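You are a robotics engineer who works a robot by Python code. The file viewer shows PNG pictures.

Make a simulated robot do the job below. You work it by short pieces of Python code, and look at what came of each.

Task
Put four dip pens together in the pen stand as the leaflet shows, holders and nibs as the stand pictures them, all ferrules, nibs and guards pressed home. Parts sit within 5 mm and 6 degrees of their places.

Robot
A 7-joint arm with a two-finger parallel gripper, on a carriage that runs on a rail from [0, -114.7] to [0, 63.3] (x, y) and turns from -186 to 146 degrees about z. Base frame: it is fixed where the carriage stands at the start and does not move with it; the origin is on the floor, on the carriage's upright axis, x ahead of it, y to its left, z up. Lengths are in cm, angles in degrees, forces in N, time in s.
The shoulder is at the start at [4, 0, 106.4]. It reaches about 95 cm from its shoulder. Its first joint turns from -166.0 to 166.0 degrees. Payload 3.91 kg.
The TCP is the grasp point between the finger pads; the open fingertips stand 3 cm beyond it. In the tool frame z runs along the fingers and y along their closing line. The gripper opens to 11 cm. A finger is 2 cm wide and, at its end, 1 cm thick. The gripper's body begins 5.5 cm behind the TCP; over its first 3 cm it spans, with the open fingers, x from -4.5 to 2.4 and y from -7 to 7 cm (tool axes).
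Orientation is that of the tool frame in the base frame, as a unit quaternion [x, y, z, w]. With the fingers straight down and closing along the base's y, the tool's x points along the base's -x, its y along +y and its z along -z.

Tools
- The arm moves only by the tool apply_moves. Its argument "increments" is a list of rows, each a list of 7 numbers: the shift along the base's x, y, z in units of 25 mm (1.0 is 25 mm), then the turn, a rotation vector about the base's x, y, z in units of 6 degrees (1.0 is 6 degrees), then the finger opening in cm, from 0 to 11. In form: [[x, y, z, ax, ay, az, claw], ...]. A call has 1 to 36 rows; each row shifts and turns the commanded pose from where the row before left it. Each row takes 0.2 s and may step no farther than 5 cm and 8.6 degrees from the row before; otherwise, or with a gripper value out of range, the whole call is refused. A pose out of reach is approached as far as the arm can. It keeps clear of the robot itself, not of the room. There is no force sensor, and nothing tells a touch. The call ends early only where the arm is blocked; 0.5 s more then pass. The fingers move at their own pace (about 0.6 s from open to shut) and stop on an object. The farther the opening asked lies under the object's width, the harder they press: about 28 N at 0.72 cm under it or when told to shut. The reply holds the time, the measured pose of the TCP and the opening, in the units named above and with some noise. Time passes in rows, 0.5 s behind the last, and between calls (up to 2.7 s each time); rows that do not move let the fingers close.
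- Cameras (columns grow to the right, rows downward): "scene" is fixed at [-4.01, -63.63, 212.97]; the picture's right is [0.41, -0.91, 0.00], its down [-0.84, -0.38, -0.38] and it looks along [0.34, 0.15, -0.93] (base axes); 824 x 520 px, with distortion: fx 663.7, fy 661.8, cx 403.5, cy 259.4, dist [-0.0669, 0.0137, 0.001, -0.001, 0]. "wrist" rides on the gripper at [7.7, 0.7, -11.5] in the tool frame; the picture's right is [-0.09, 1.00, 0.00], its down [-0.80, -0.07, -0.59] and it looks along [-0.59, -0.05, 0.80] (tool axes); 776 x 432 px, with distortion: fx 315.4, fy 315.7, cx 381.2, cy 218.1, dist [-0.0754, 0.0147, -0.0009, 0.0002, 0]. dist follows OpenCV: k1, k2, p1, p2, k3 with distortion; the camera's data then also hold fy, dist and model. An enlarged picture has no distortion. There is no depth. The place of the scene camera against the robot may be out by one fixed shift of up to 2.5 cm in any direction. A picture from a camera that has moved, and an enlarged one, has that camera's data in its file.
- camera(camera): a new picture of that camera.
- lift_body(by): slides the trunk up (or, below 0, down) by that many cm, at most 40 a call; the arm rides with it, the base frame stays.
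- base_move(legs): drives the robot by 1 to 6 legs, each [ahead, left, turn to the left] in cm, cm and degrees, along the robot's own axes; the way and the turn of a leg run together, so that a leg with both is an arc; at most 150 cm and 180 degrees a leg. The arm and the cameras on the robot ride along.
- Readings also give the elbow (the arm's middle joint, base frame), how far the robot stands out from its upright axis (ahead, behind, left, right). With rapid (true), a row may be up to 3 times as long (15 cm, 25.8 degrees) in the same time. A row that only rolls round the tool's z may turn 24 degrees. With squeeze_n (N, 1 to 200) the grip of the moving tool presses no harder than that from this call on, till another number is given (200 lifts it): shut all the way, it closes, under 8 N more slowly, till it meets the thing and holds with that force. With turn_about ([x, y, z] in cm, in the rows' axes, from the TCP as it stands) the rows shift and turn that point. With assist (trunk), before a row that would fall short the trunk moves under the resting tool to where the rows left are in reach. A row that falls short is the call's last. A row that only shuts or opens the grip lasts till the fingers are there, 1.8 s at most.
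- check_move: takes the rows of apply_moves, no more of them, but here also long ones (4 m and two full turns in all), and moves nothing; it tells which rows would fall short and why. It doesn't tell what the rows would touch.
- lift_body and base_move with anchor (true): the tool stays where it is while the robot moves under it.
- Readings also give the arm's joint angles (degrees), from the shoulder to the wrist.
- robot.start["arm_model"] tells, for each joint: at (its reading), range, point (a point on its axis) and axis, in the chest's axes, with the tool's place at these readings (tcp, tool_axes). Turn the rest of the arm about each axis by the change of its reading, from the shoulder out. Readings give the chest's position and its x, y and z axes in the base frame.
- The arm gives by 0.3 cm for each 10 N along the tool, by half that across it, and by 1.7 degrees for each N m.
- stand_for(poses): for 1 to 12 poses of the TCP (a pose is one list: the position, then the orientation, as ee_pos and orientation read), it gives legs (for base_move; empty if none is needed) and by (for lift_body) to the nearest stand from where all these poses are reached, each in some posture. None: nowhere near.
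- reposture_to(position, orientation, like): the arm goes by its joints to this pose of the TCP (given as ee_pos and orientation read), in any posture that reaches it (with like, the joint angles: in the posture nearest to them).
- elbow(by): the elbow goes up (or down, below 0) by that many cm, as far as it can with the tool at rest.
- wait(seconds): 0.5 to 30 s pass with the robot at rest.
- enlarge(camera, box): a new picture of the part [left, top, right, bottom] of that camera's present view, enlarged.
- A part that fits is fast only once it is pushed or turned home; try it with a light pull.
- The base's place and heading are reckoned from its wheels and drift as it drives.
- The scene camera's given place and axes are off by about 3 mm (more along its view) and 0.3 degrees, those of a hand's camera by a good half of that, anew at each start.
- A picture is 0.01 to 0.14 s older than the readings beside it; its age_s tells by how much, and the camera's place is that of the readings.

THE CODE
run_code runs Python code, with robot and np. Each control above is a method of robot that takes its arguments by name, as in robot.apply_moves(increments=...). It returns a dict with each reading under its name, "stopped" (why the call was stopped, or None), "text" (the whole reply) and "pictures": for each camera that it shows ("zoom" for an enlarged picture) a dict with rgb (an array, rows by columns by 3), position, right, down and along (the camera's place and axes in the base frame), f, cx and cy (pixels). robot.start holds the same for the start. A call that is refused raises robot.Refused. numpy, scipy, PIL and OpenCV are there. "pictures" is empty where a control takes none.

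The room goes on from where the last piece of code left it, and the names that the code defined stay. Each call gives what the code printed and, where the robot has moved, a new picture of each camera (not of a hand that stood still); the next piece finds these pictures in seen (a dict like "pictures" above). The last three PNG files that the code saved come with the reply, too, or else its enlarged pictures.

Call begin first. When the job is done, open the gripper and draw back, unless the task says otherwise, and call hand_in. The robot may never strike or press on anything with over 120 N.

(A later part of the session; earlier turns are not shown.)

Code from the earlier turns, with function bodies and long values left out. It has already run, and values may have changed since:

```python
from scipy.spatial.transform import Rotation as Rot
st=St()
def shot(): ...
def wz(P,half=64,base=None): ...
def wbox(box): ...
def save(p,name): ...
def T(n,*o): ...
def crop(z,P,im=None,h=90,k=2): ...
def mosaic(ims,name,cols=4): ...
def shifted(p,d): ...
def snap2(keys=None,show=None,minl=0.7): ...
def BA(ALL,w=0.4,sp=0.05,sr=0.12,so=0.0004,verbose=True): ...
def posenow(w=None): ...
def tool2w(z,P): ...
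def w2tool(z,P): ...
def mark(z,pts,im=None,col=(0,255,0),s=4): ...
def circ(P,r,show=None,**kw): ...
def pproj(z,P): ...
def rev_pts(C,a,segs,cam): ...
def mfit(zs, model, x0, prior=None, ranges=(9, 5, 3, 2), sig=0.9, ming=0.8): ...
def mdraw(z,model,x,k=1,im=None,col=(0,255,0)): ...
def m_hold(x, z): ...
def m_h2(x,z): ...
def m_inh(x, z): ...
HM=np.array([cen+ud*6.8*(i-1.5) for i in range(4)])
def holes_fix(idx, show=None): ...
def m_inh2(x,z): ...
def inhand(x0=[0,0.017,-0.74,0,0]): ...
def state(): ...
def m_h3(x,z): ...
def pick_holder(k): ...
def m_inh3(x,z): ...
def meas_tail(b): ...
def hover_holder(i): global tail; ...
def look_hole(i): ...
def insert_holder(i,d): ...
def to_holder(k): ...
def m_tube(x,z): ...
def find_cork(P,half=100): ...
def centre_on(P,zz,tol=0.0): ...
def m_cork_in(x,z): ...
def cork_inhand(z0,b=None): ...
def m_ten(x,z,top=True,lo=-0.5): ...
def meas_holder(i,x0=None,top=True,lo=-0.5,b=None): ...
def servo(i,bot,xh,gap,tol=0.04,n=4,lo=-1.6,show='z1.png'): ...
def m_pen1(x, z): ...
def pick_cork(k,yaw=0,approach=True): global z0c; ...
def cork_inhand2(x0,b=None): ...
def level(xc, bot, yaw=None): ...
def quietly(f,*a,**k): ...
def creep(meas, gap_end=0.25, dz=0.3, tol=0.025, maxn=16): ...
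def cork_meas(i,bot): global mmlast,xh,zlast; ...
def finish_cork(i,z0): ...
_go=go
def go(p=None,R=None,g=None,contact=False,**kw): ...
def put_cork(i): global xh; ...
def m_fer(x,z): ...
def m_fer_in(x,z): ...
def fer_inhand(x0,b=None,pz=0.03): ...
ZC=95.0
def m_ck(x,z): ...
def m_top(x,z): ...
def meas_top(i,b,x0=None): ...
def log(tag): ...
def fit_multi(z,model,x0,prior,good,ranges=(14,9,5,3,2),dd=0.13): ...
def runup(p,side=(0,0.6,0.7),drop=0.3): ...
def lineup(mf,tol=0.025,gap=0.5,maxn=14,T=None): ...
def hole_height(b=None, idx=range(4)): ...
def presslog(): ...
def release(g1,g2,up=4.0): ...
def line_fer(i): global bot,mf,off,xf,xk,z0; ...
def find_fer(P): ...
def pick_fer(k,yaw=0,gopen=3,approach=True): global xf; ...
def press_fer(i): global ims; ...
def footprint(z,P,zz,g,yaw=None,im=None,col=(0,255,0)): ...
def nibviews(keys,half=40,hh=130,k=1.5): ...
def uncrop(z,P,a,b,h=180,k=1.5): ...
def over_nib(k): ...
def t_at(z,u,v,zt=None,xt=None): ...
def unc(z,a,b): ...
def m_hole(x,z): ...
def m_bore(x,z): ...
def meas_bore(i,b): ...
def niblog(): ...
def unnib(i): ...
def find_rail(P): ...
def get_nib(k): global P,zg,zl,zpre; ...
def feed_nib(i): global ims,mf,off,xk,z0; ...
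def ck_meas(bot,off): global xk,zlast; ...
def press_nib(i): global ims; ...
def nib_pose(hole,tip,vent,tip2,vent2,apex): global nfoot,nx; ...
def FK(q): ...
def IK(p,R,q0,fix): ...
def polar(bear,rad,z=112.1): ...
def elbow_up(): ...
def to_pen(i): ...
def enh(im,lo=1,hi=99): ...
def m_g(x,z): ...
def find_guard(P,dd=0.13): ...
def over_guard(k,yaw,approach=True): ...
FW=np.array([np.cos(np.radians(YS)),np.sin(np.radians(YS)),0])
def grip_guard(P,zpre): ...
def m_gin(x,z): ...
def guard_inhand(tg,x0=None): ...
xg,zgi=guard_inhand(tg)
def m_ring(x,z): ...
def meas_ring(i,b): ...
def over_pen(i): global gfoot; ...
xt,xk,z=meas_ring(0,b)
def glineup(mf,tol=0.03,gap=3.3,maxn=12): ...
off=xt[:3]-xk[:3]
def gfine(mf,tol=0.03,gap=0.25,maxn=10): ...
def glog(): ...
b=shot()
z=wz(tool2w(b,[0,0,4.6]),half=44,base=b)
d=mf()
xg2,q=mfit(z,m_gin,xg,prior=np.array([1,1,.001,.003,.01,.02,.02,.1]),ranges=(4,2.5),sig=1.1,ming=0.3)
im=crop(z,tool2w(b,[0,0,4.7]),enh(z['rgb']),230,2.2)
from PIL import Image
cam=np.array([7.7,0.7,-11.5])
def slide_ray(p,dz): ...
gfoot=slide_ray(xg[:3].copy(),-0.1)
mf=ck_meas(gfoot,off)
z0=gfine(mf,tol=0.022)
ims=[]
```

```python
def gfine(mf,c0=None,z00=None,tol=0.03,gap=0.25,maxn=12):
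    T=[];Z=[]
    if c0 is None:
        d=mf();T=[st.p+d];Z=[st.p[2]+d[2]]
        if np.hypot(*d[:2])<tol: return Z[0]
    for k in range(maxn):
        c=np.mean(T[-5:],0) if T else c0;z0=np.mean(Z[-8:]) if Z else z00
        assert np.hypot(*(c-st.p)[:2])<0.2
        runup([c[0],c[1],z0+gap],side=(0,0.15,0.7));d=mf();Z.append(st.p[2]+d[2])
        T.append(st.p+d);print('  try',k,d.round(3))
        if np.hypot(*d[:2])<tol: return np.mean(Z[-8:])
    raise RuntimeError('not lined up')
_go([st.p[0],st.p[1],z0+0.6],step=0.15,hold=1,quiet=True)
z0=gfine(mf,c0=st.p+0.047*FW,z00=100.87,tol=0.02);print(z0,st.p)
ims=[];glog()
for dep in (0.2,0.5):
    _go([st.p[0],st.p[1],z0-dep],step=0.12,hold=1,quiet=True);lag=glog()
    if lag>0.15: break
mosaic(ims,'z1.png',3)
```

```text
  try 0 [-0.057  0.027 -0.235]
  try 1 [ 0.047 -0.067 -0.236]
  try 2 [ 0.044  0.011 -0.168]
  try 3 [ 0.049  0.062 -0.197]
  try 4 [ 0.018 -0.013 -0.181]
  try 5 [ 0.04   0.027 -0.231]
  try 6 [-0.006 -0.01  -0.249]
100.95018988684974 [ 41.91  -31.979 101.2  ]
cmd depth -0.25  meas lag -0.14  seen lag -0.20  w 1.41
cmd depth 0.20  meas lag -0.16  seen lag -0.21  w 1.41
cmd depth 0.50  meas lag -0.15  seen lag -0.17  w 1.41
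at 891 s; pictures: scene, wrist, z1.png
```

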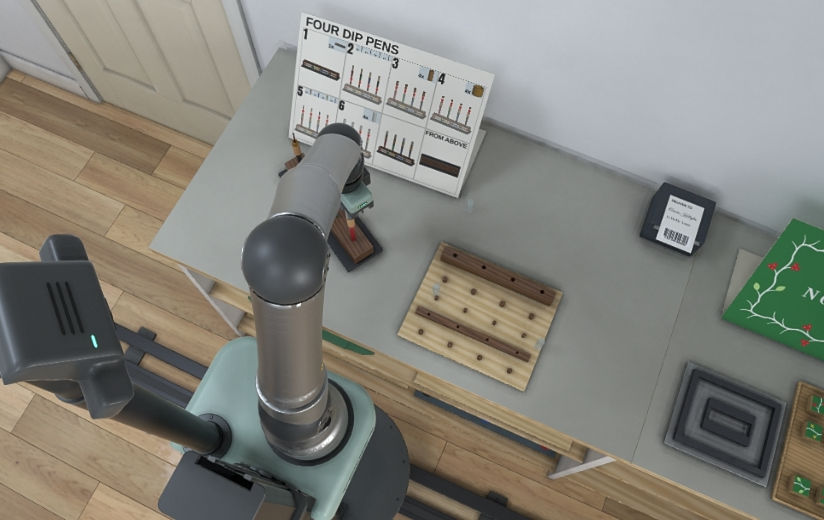

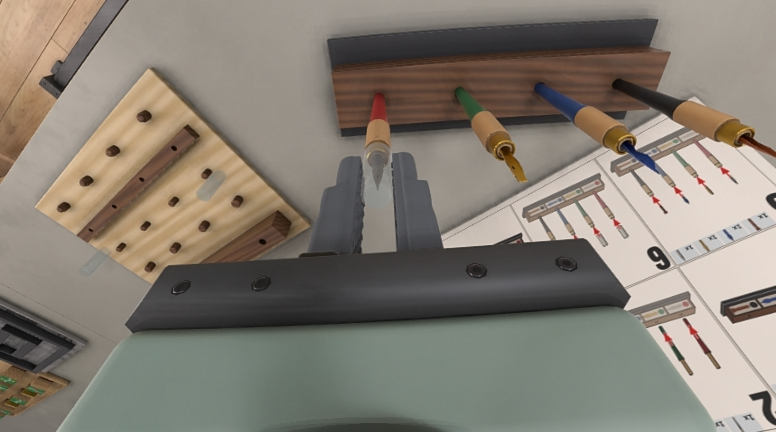

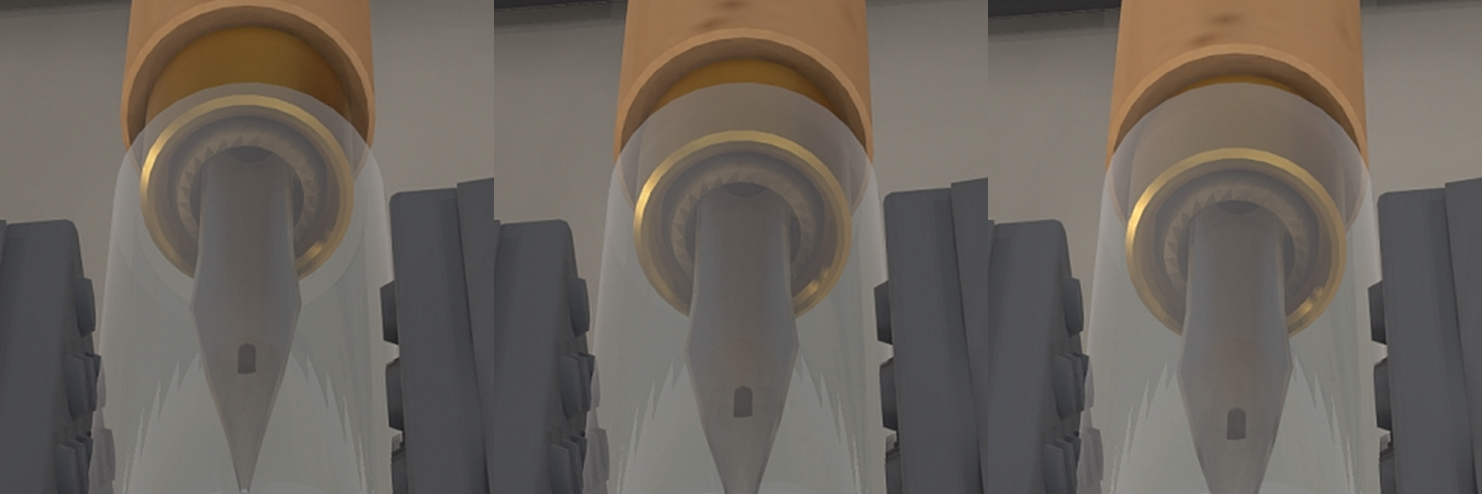

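```python
ims=[];lag0=-0.15
_go(hold=2,squeeze_n=200,quiet=True)
for dep in (0.8,1.1,1.35,1.6):
    _go([st.p[0],st.p[1],z0-dep],step=0.12,hold=1,quiet=True);lag=glog()
    if lag-lag0>0.55: break
mosaic(ims,'z1.png',2)
```

```text
cmd depth 0.80  meas lag -0.14  seen lag -0.20  w 1.38
cmd depth 1.10  meas lag -0.13  seen lag -0.11  w 1.38
cmd depth 1.35  meas lag 0.09  seen lag 0.12  w 1.38
cmd depth 1.60  meas lag 0.35  seen lag 0.34  w 1.38
at 895 s; pictures: scene, wrist, z1.png
```

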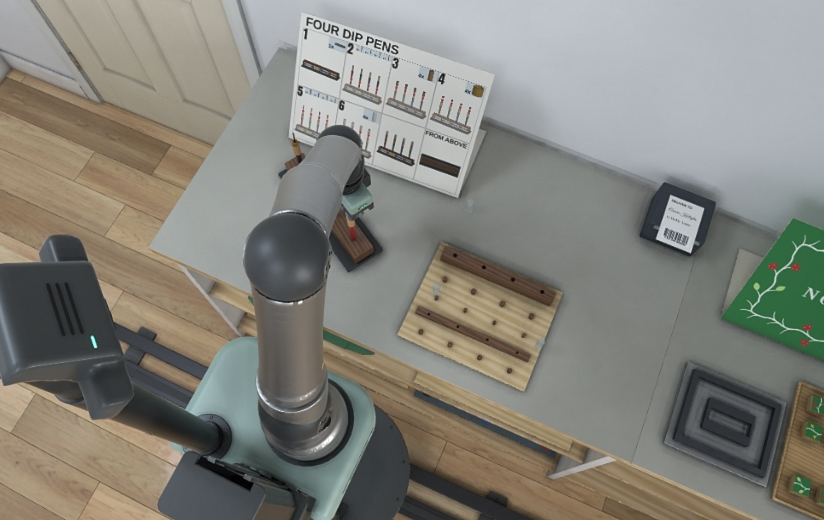

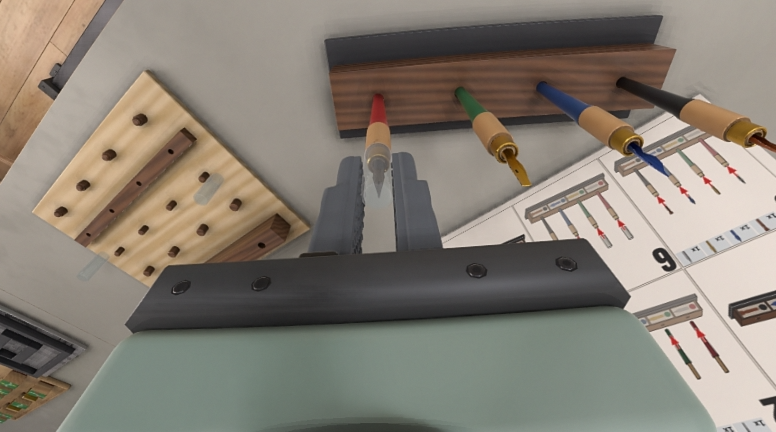

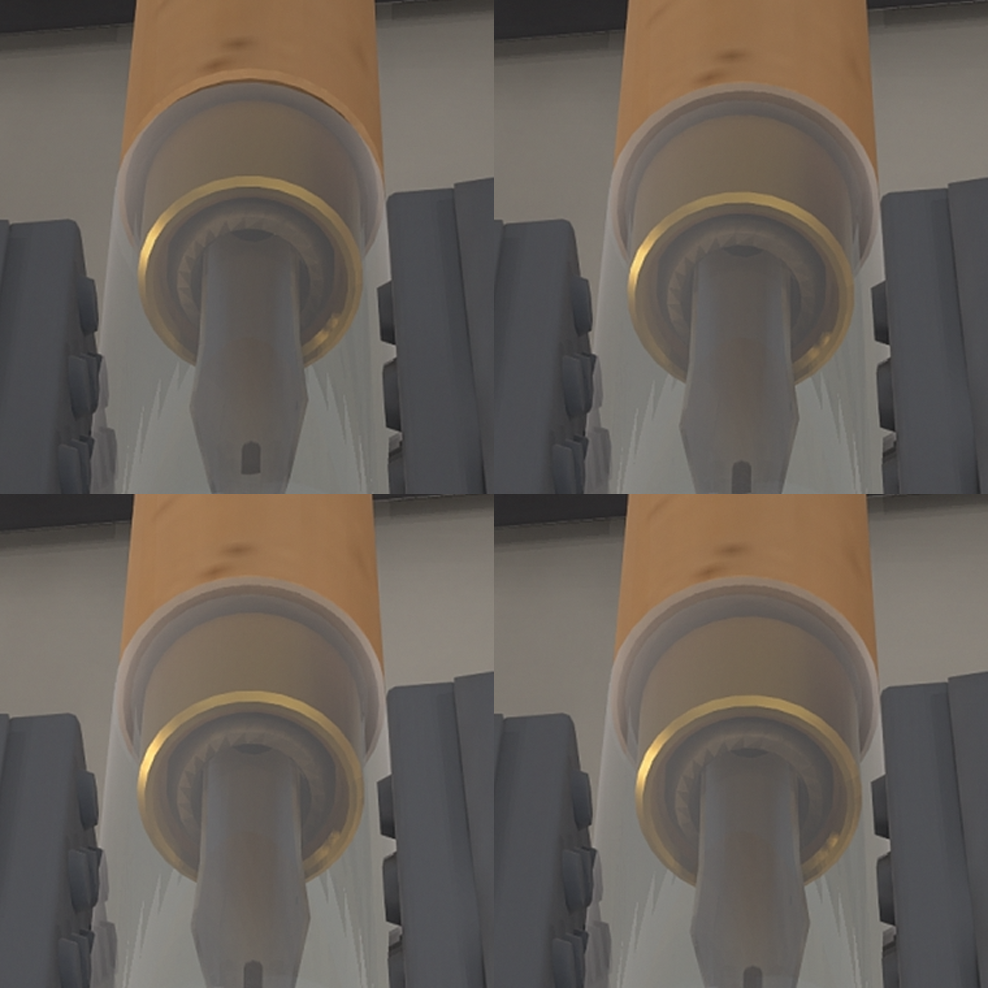

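```python
ims=[]
_go([st.p[0],st.p[1],z0-1.73],step=0.12,hold=2,quiet=True);glog()
_go([st.p[0],st.p[1],z0-1.1],step=0.15,hold=1,quiet=True);glog()
_go([st.p[0],st.p[1],z0-0.55],step=0.15,hold=2,quiet=True);glog()
mosaic(ims,'z1.png',3)
```

```text
cmd depth 1.73  meas lag 0.47  seen lag 0.48  w 1.38
cmd depth 1.10  meas lag -0.05  seen lag -0.10  w 1.38
cmd depth 0.55  meas lag -0.21  seen lag -0.19  w 1.38
at 899 s; pictures: scene, wrist, z1.png
```

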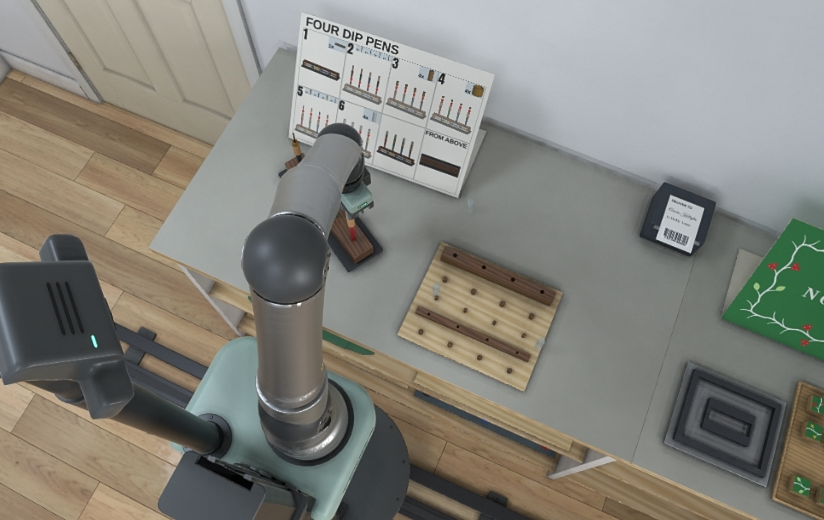

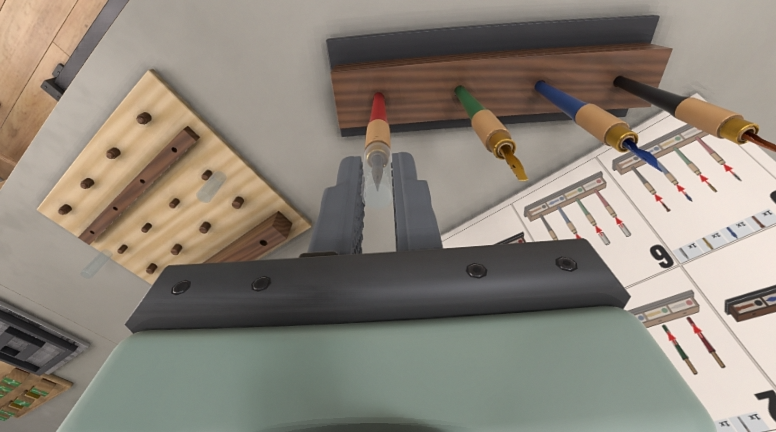

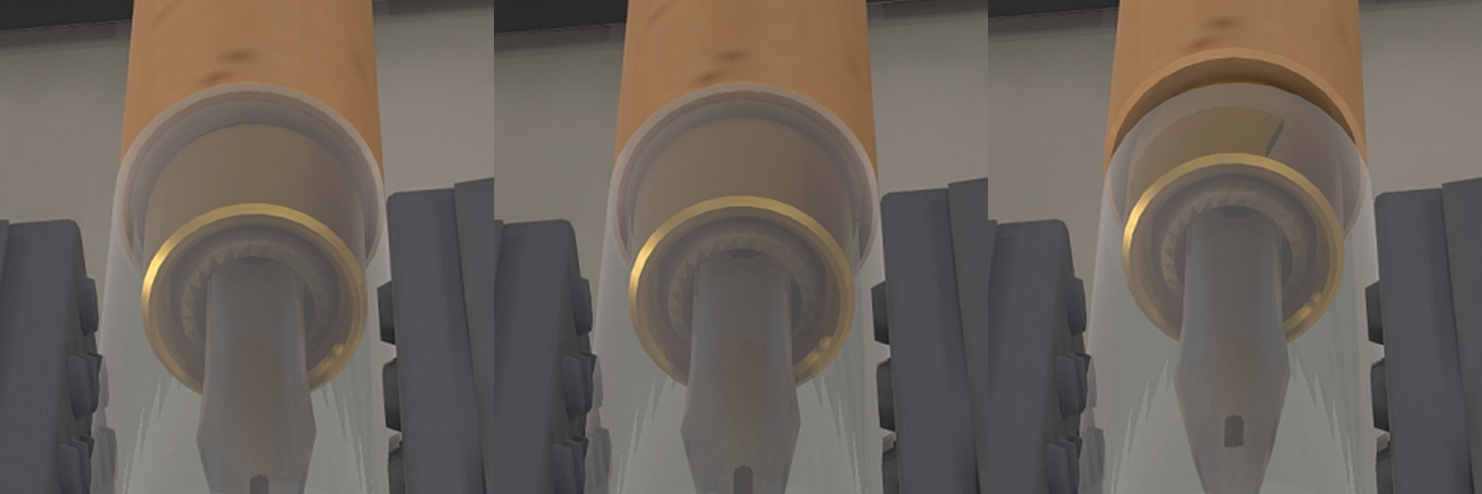

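```python
ims=[]
for dep in (1.1,1.6,1.95):
    _go([st.p[0],st.p[1],z0-dep],step=0.12,hold=2 if dep<1.9 else 6,quiet=True);lag=glog();print('   ',st.last['ee_pos'],(Rot.from_quat(st.last['orientation'])*st.R.inv()).as_rotvec(degrees=True).round(2))
for dep in (1.15,0.9,0.7):
    _go([st.p[0],st.p[1],z0-dep],step=0.12,hold=1,quiet=True);glog();print('   ',st.last['ee_pos'])
mosaic(ims,'z1.png',3)
```

```text
cmd depth 1.10  meas lag -0.02  seen lag -0.10  w 1.38
    [42.01, -32.05, 99.83] [-0.02  0.21 -0.31]
cmd depth 1.60  meas lag 0.27  seen lag 0.32  w 1.38
    [42.04, -32.18, 99.62] [-0.   -0.15 -0.2 ]
cmd depth 1.95  meas lag 0.71  seen lag 0.75  w 1.38
    [42.09, -32.01, 99.71] [-0.   -0.15 -0.2 ]
cmd depth 1.15  meas lag 0.02  seen lag -0.06  w 1.38
    [41.77, -32.07, 99.82]
cmd depth 0.90  meas lag -0.18  seen lag -0.23  w 1.38
    [41.76, -32.16, 99.87]
cmd depth 0.70  meas lag -0.19  seen lag -0.26  w 1.38
    [42.0, -32.15, 100.06]
at 907 s; pictures: scene, wrist, z1.png
```

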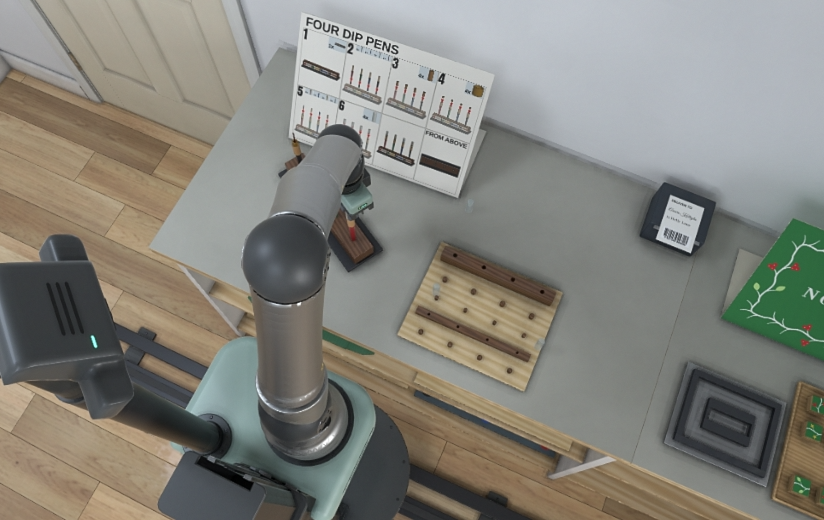

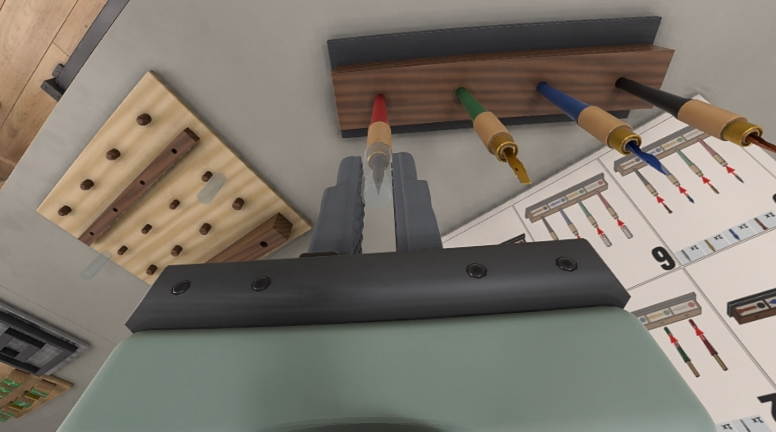

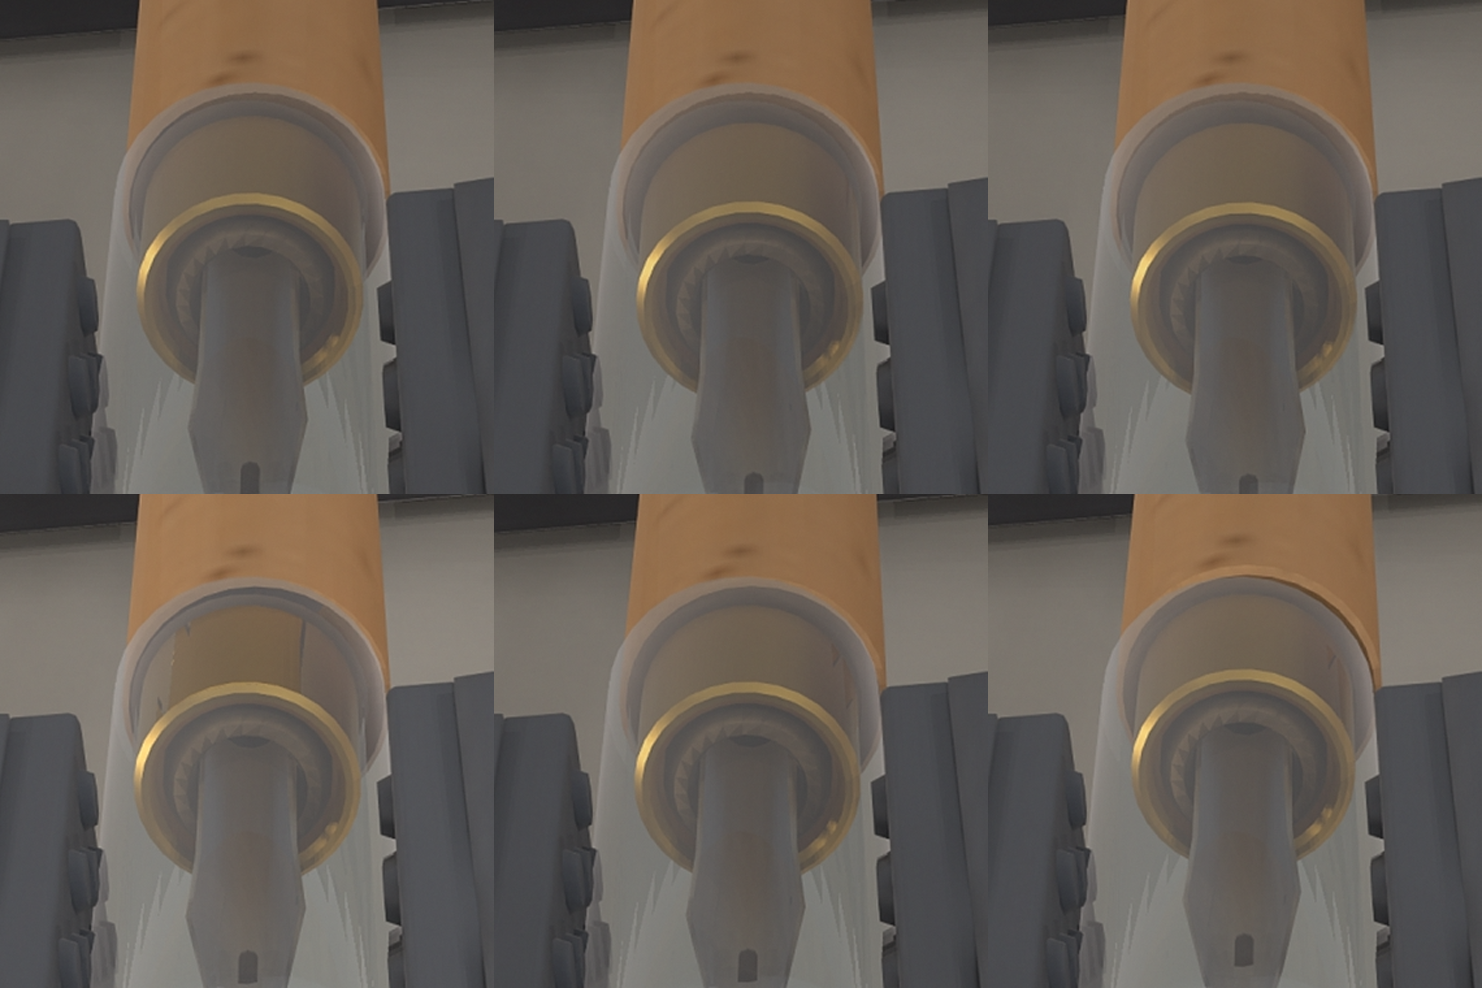

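```python
_go([st.p[0],st.p[1],z0-1.15],step=0.12,hold=2,quiet=True)
zseat=st.p[2]
release(2.2,3.4,1.5)
b=shot();z=wz(np.array([*HM[0][:2],96.6]),half=66,base=b)
Image.fromarray(enh(z['rgb'])).resize((1552,864),Image.LANCZOS).save('z1.png')
go(st.p+[0,0,3.5],step=1,hold=2)
b=shot();z=wz(np.array([*HM[0][:2],96.6]),half=60,base=b)
Image.fromarray(enh(z['rgb'])).resize((1552,864),Image.LANCZOS).save('z2.png')
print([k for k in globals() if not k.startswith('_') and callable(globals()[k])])
```

```text
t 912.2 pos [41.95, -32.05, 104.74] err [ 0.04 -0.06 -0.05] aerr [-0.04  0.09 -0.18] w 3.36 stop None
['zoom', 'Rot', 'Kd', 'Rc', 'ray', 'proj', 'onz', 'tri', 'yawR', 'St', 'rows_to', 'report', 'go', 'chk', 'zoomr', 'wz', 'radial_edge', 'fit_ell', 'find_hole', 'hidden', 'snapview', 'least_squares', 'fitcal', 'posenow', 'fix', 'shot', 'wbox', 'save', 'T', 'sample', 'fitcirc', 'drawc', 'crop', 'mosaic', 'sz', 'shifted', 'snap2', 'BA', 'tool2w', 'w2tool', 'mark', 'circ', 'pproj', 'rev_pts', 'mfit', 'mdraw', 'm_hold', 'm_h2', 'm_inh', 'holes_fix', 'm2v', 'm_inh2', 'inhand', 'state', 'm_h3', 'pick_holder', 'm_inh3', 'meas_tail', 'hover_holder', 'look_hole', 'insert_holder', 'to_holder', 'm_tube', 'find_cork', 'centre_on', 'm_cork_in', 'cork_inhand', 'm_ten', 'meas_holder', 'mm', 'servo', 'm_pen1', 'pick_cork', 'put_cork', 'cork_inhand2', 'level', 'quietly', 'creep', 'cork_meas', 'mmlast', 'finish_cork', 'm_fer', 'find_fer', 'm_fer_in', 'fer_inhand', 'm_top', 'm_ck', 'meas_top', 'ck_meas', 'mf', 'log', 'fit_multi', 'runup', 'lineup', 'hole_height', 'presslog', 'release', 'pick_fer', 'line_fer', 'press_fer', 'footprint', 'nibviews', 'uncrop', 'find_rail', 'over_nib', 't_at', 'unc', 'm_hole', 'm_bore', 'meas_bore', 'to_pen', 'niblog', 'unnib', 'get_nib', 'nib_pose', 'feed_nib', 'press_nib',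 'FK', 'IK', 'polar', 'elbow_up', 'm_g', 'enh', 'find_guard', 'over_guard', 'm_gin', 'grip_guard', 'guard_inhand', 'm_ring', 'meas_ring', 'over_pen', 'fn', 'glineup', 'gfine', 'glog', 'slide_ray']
at 912 s; pictures: scene, wrist, z1.png, z2.png
```

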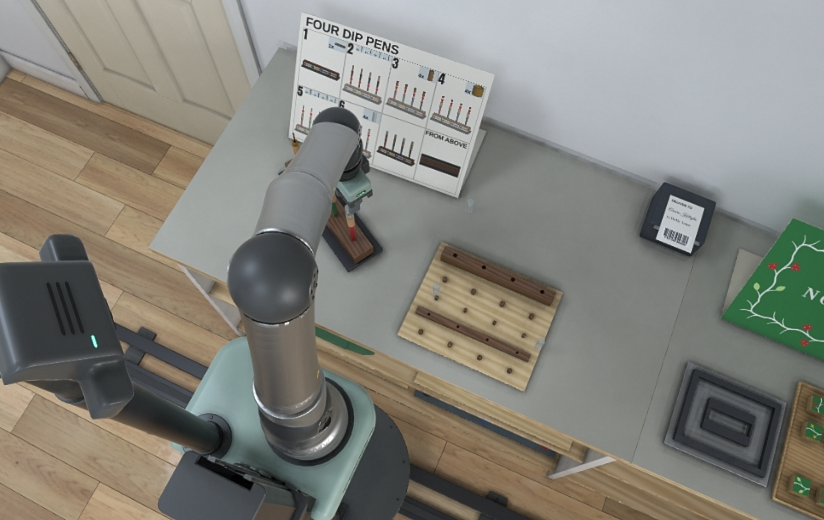

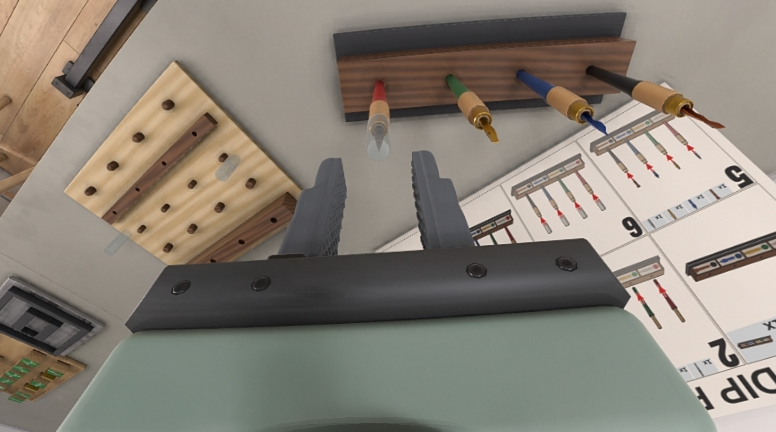

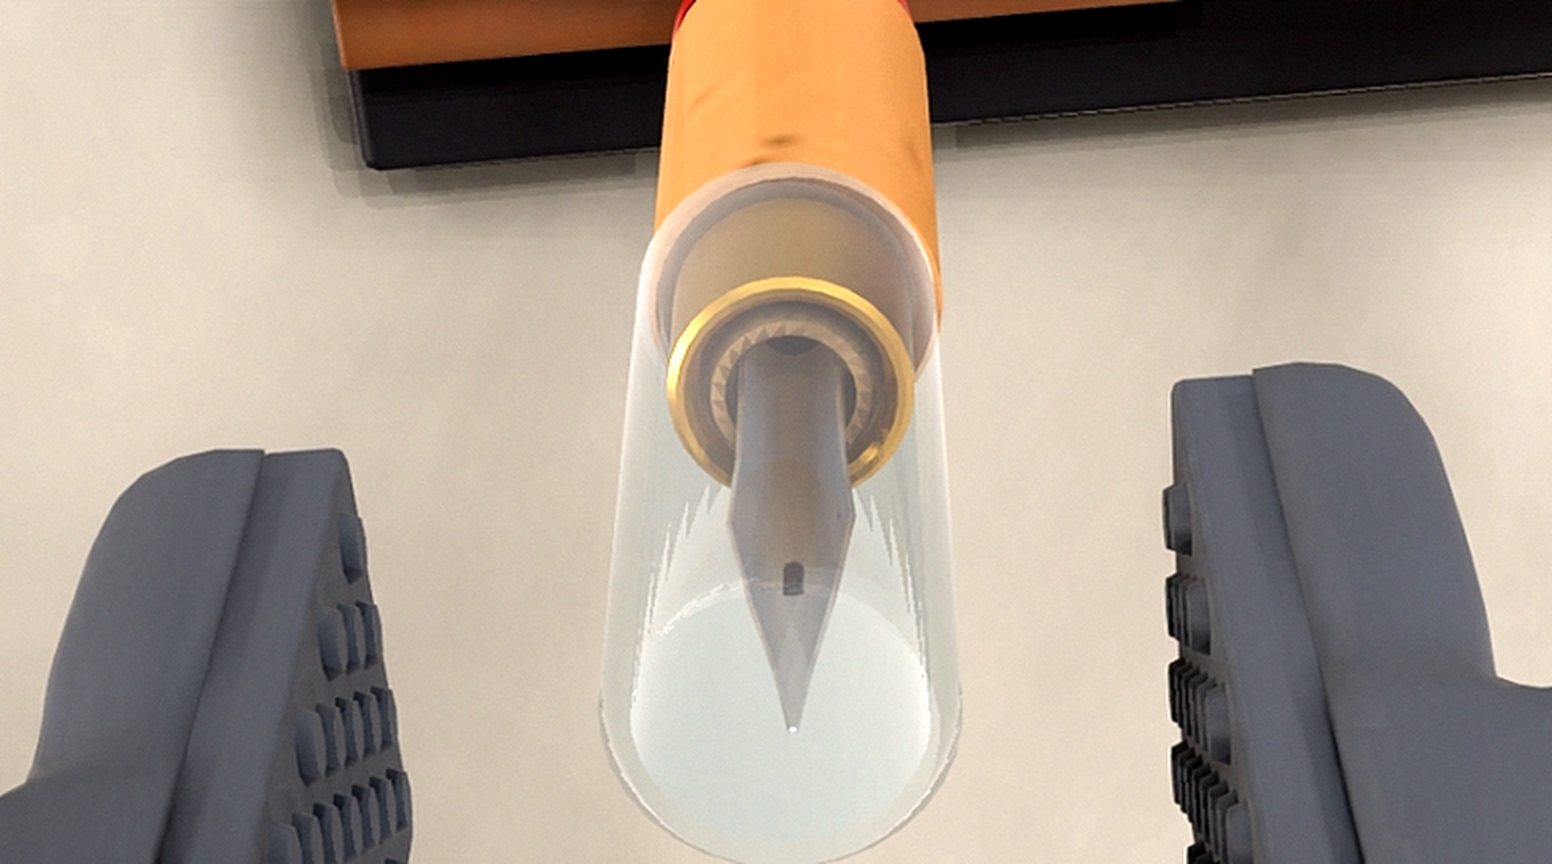

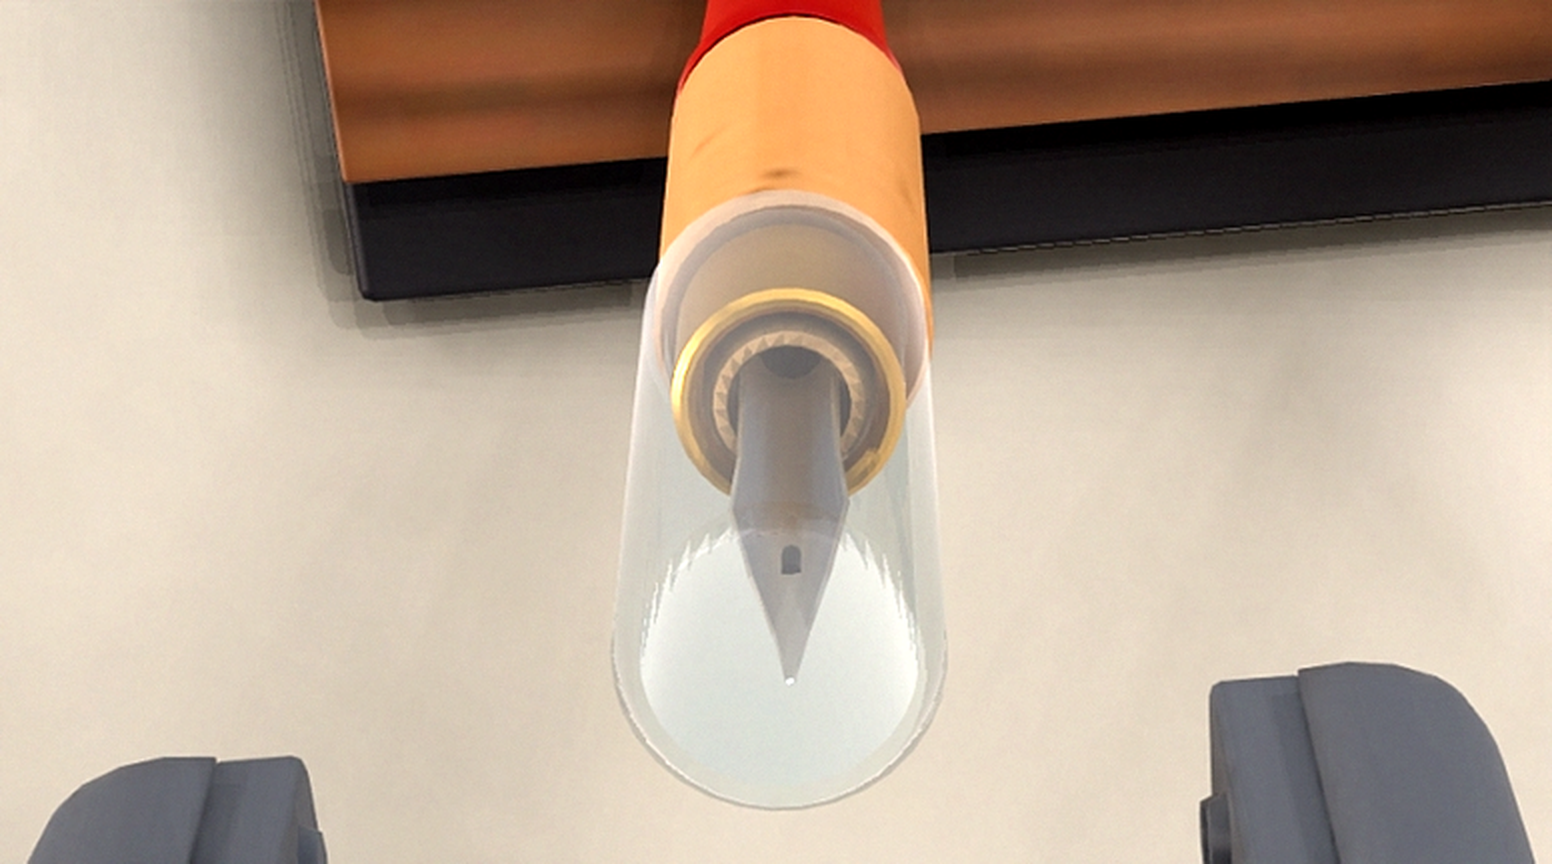

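```python
z=wbox([500,130,630,260]) if False else robot.enlarge(camera='wrist',box=[490,140,630,250])['pictures']['zoom']
Image.fromarray(np.ascontiguousarray(z['rgb'][::-1,::-1])).resize((1200,int(1200*z['rgb'].shape[0]/z['rgb'].shape[1])),Image.LANCZOS).save('z1.png')
z=robot.enlarge(camera='scene',box=[335,105,425,175])['pictures']['zoom']
Image.fromarray(z['rgb']).resize((1200,int(1200*z['rgb'].shape[0]/z['rgb'].shape[1])),Image.LANCZOS).save('z2.png')
```

```text
at 912 s; pictures: z1.png, z2.png
```

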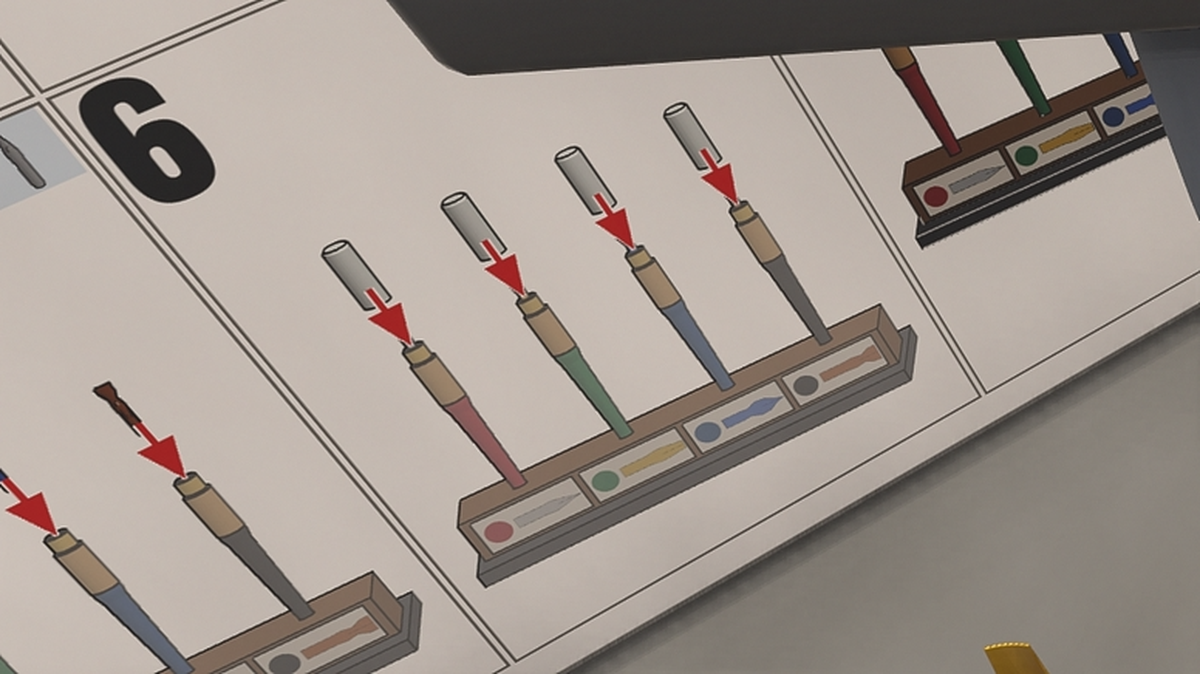

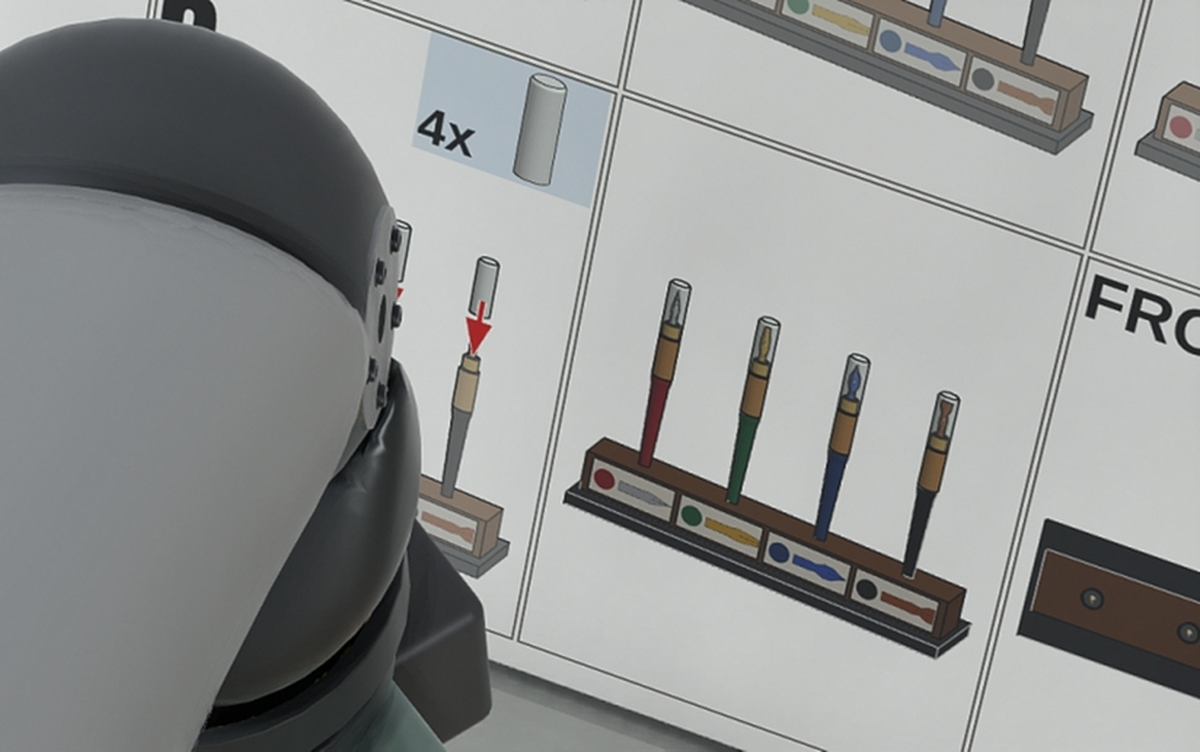

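```python
pk=st.p.copy()
go([st.p[0],st.p[1],108],quiet=True)
go(st.p+9*FW+[0,0,0],hold=2)
```

```text
t 914.1 pos [49.71, -36.61, 107.79] err [ 0.03 -0.05 -0.19] aerr [-0.03  0.09 -0.28] w 3.36 stop None
at 914 s; pictures: scene, wrist
```

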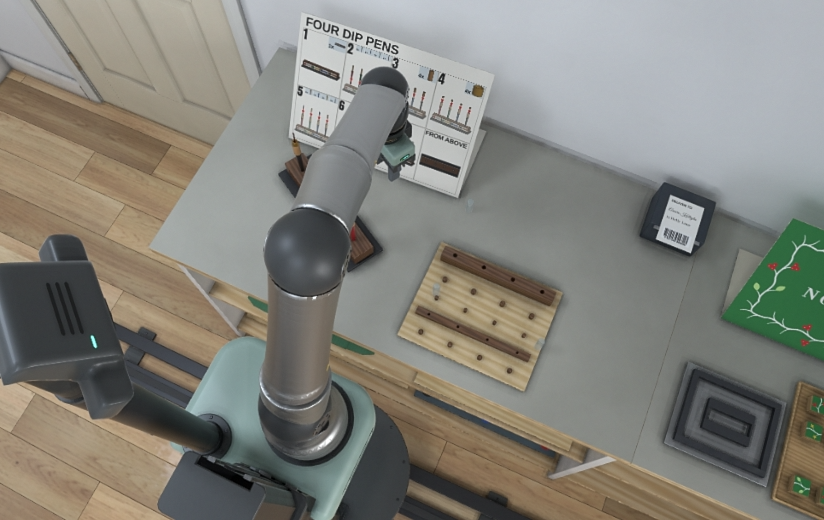

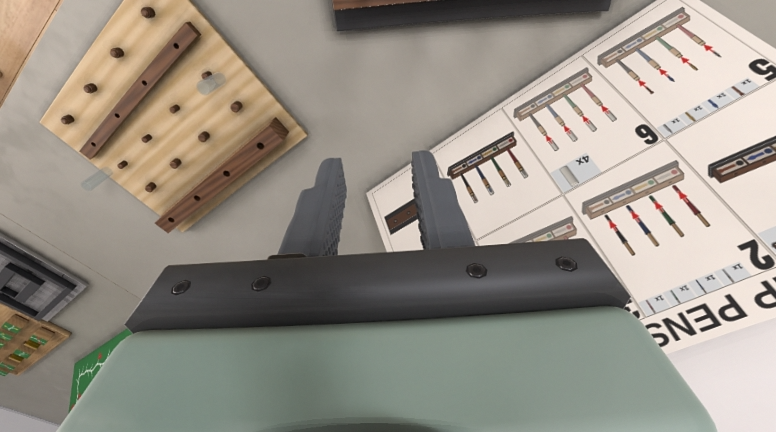

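```python
z=robot.enlarge(camera='wrist',box=[450,155,545,208])['pictures']['zoom']
Image.fromarray(np.ascontiguousarray(z['rgb'][::-1,::-1])).resize((1552,int(1552*z['rgb'].shape[0]/z['rgb'].shape[1])),Image.LANCZOS).save('z1.png')
```

```text
at 914 s; pictures: z1.png
```

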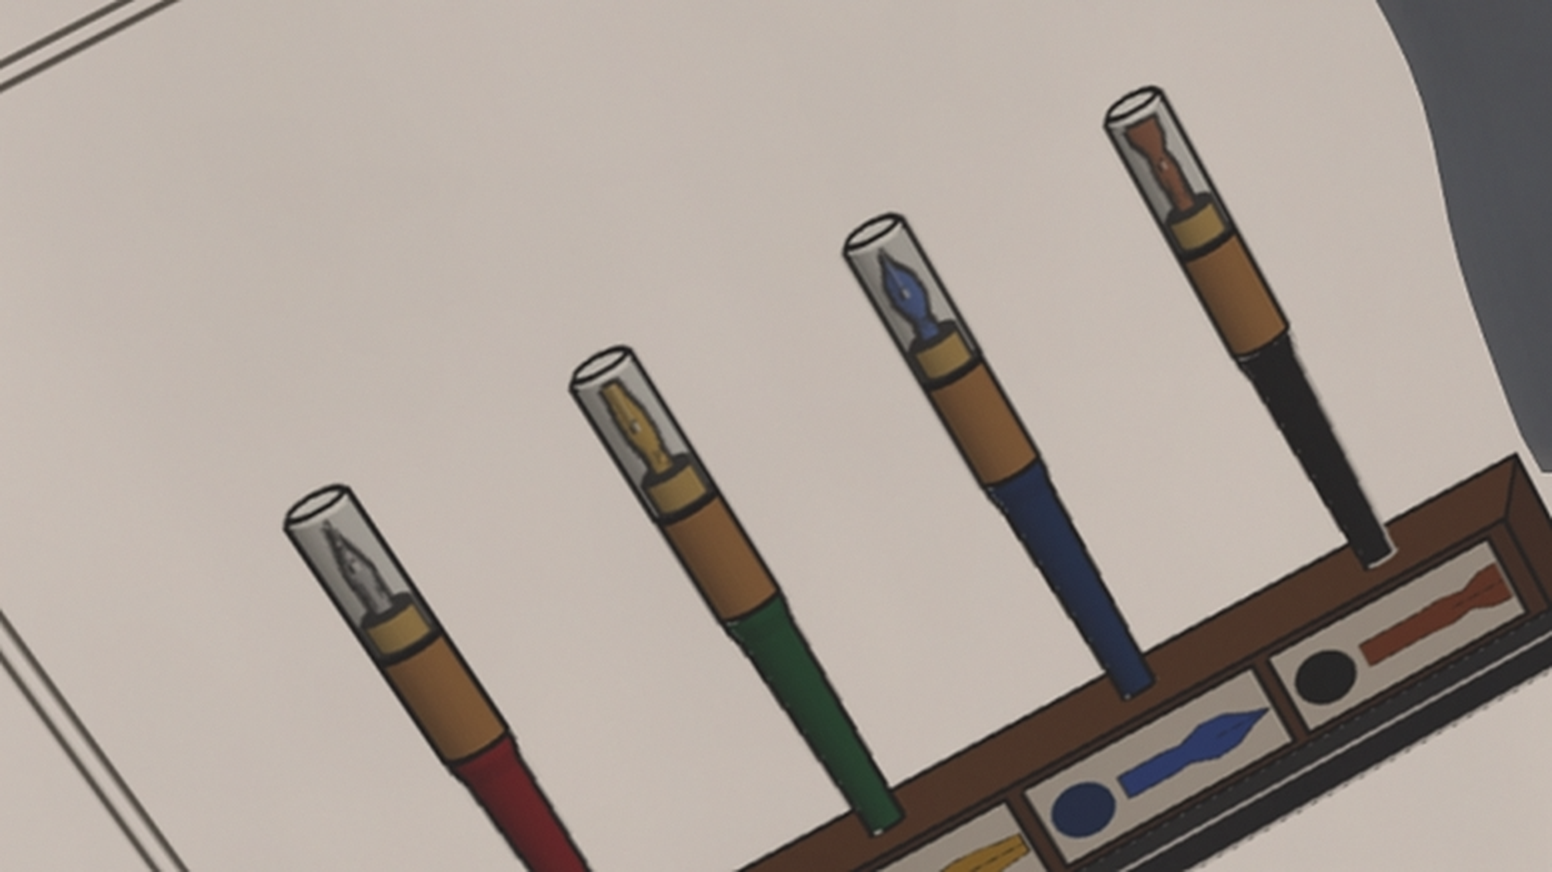

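```python
go([pk[0],pk[1],108],quiet=True)
go([pk[0],pk[1],104.5],g=0,step=1,hold=4)
b=shot();z=wz(np.array([*HM[0][:2],96.6]),half=66,base=b)
xc,qc=fit_multi(z,m_ck,[HM[0][0],HM[0][1],ZC],np.array([1,1,.001]),0.8);print(xc,qc, w2tool(z,xc+[0,0,4.25]))
save(mdraw(z,m_ck,xc,2),'z1.png')
```

```text
t 916.9 pos [41.94, -32.11, 104.37] err [ 0.03 -0.11 -0.13] aerr [-0.16  0.   -0.14] w 0.0 stop None
[ 41.856 -31.951  95.   ] [0.95, 0.95, 0.36] [0.123 0.077 5.172]
at 917 s; pictures: scene, wrist, z1.png
```

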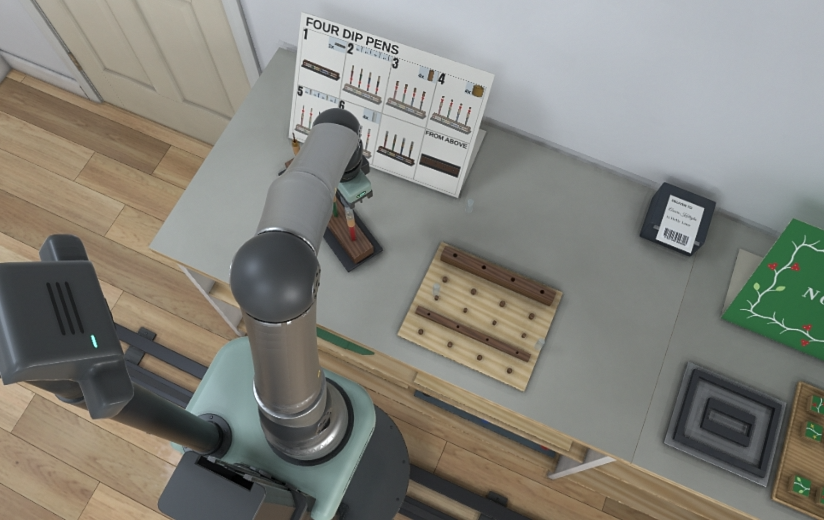

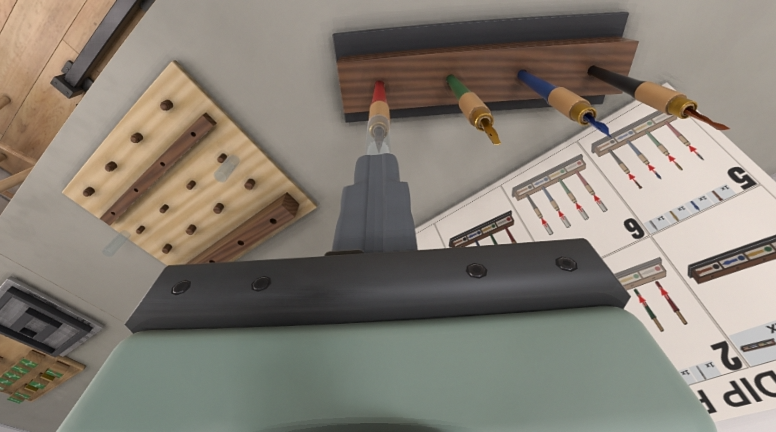

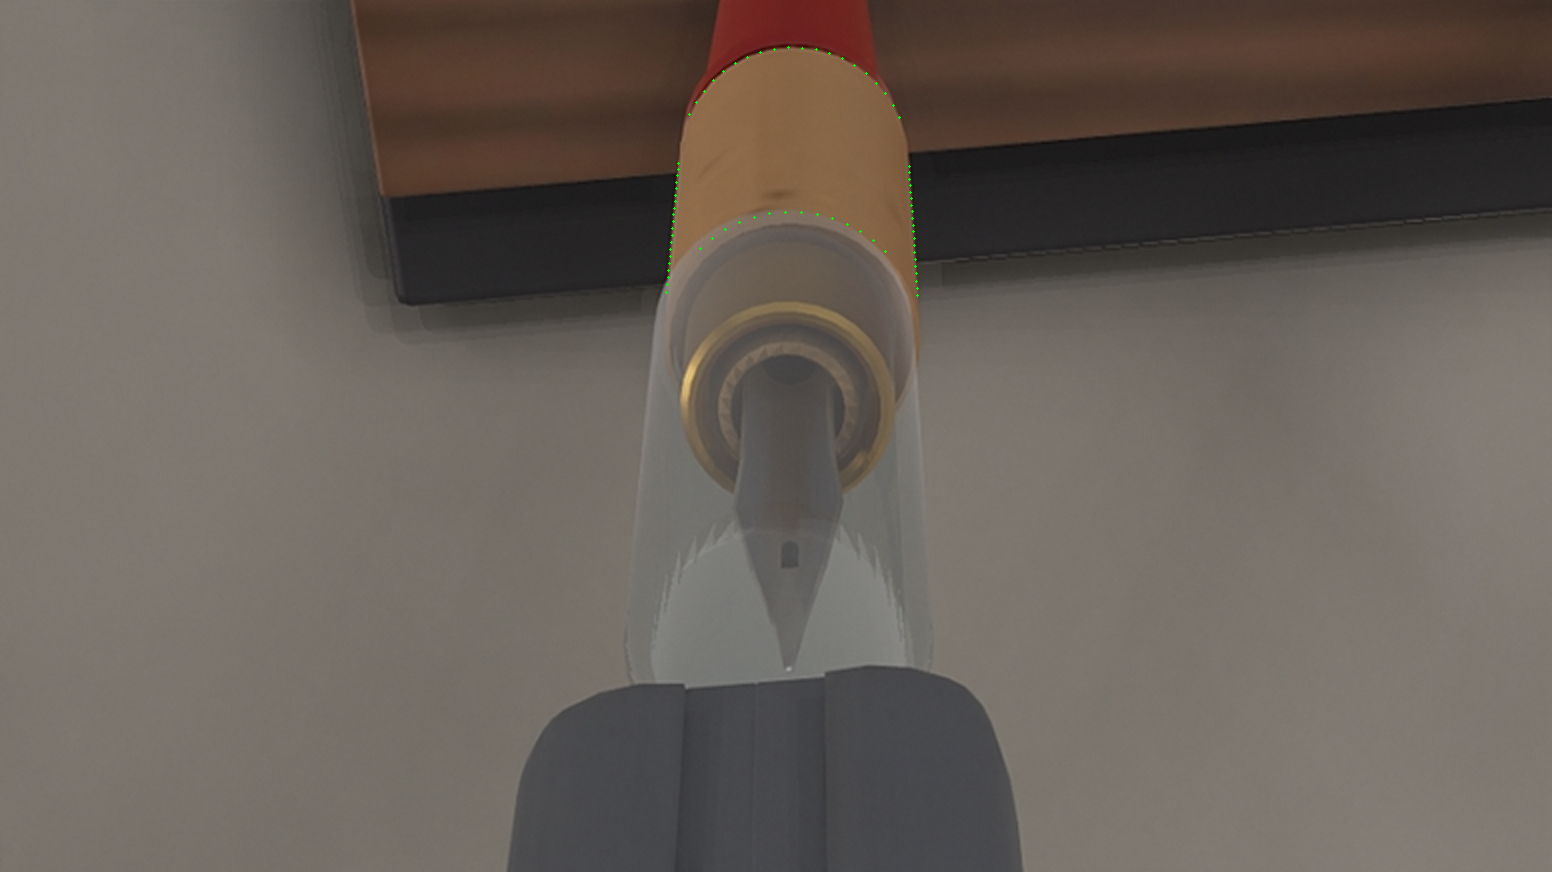

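```python
def toplog(i):
    b=shot();h=hole_height(b);P=np.array([*HM[i][:2],95.9]);z=wz(P,half=48,base=b)
    ims.append(crop(z,P,None,200,1.25))
    lag=st.last['ee_pos'][2]-st.p[2]
    print('cmd z %.2f  seen z %.2f  meas lag %.2f  seen lag %.2f'%(st.p[2],h,lag,h-st.p[2]))
    return h-st.p[2]
d=xc+[0,0,4.25]-tool2w(z,[0,0,5.17])
ims=[]
_go([st.p[0]+d[0],st.p[1]+d[1],102.9],step=0.3,hold=1,quiet=True);l0=toplog(0)
for zz in (102.4,102.1,101.8,101.5,101.3):
    _go([st.p[0],st.p[1],zz],step=0.1,hold=3,quiet=True);l=toplog(0)
    if l-l0>0.85: break
mosaic(ims,'z1.png',3)
```

```text
cmd z 102.90  seen z 102.83  meas lag -0.07  seen lag -0.07
cmd z 102.40  seen z 102.40  meas lag -0.04  seen lag 0.00
cmd z 102.10  seen z 102.38  meas lag 0.44  seen lag 0.28
cmd z 101.80  seen z 102.42  meas lag 0.57  seen lag 0.62
cmd z 101.50  seen z 102.39  meas lag 0.85  seen lag 0.89
at 924 s; pictures: scene, wrist, z1.png
```

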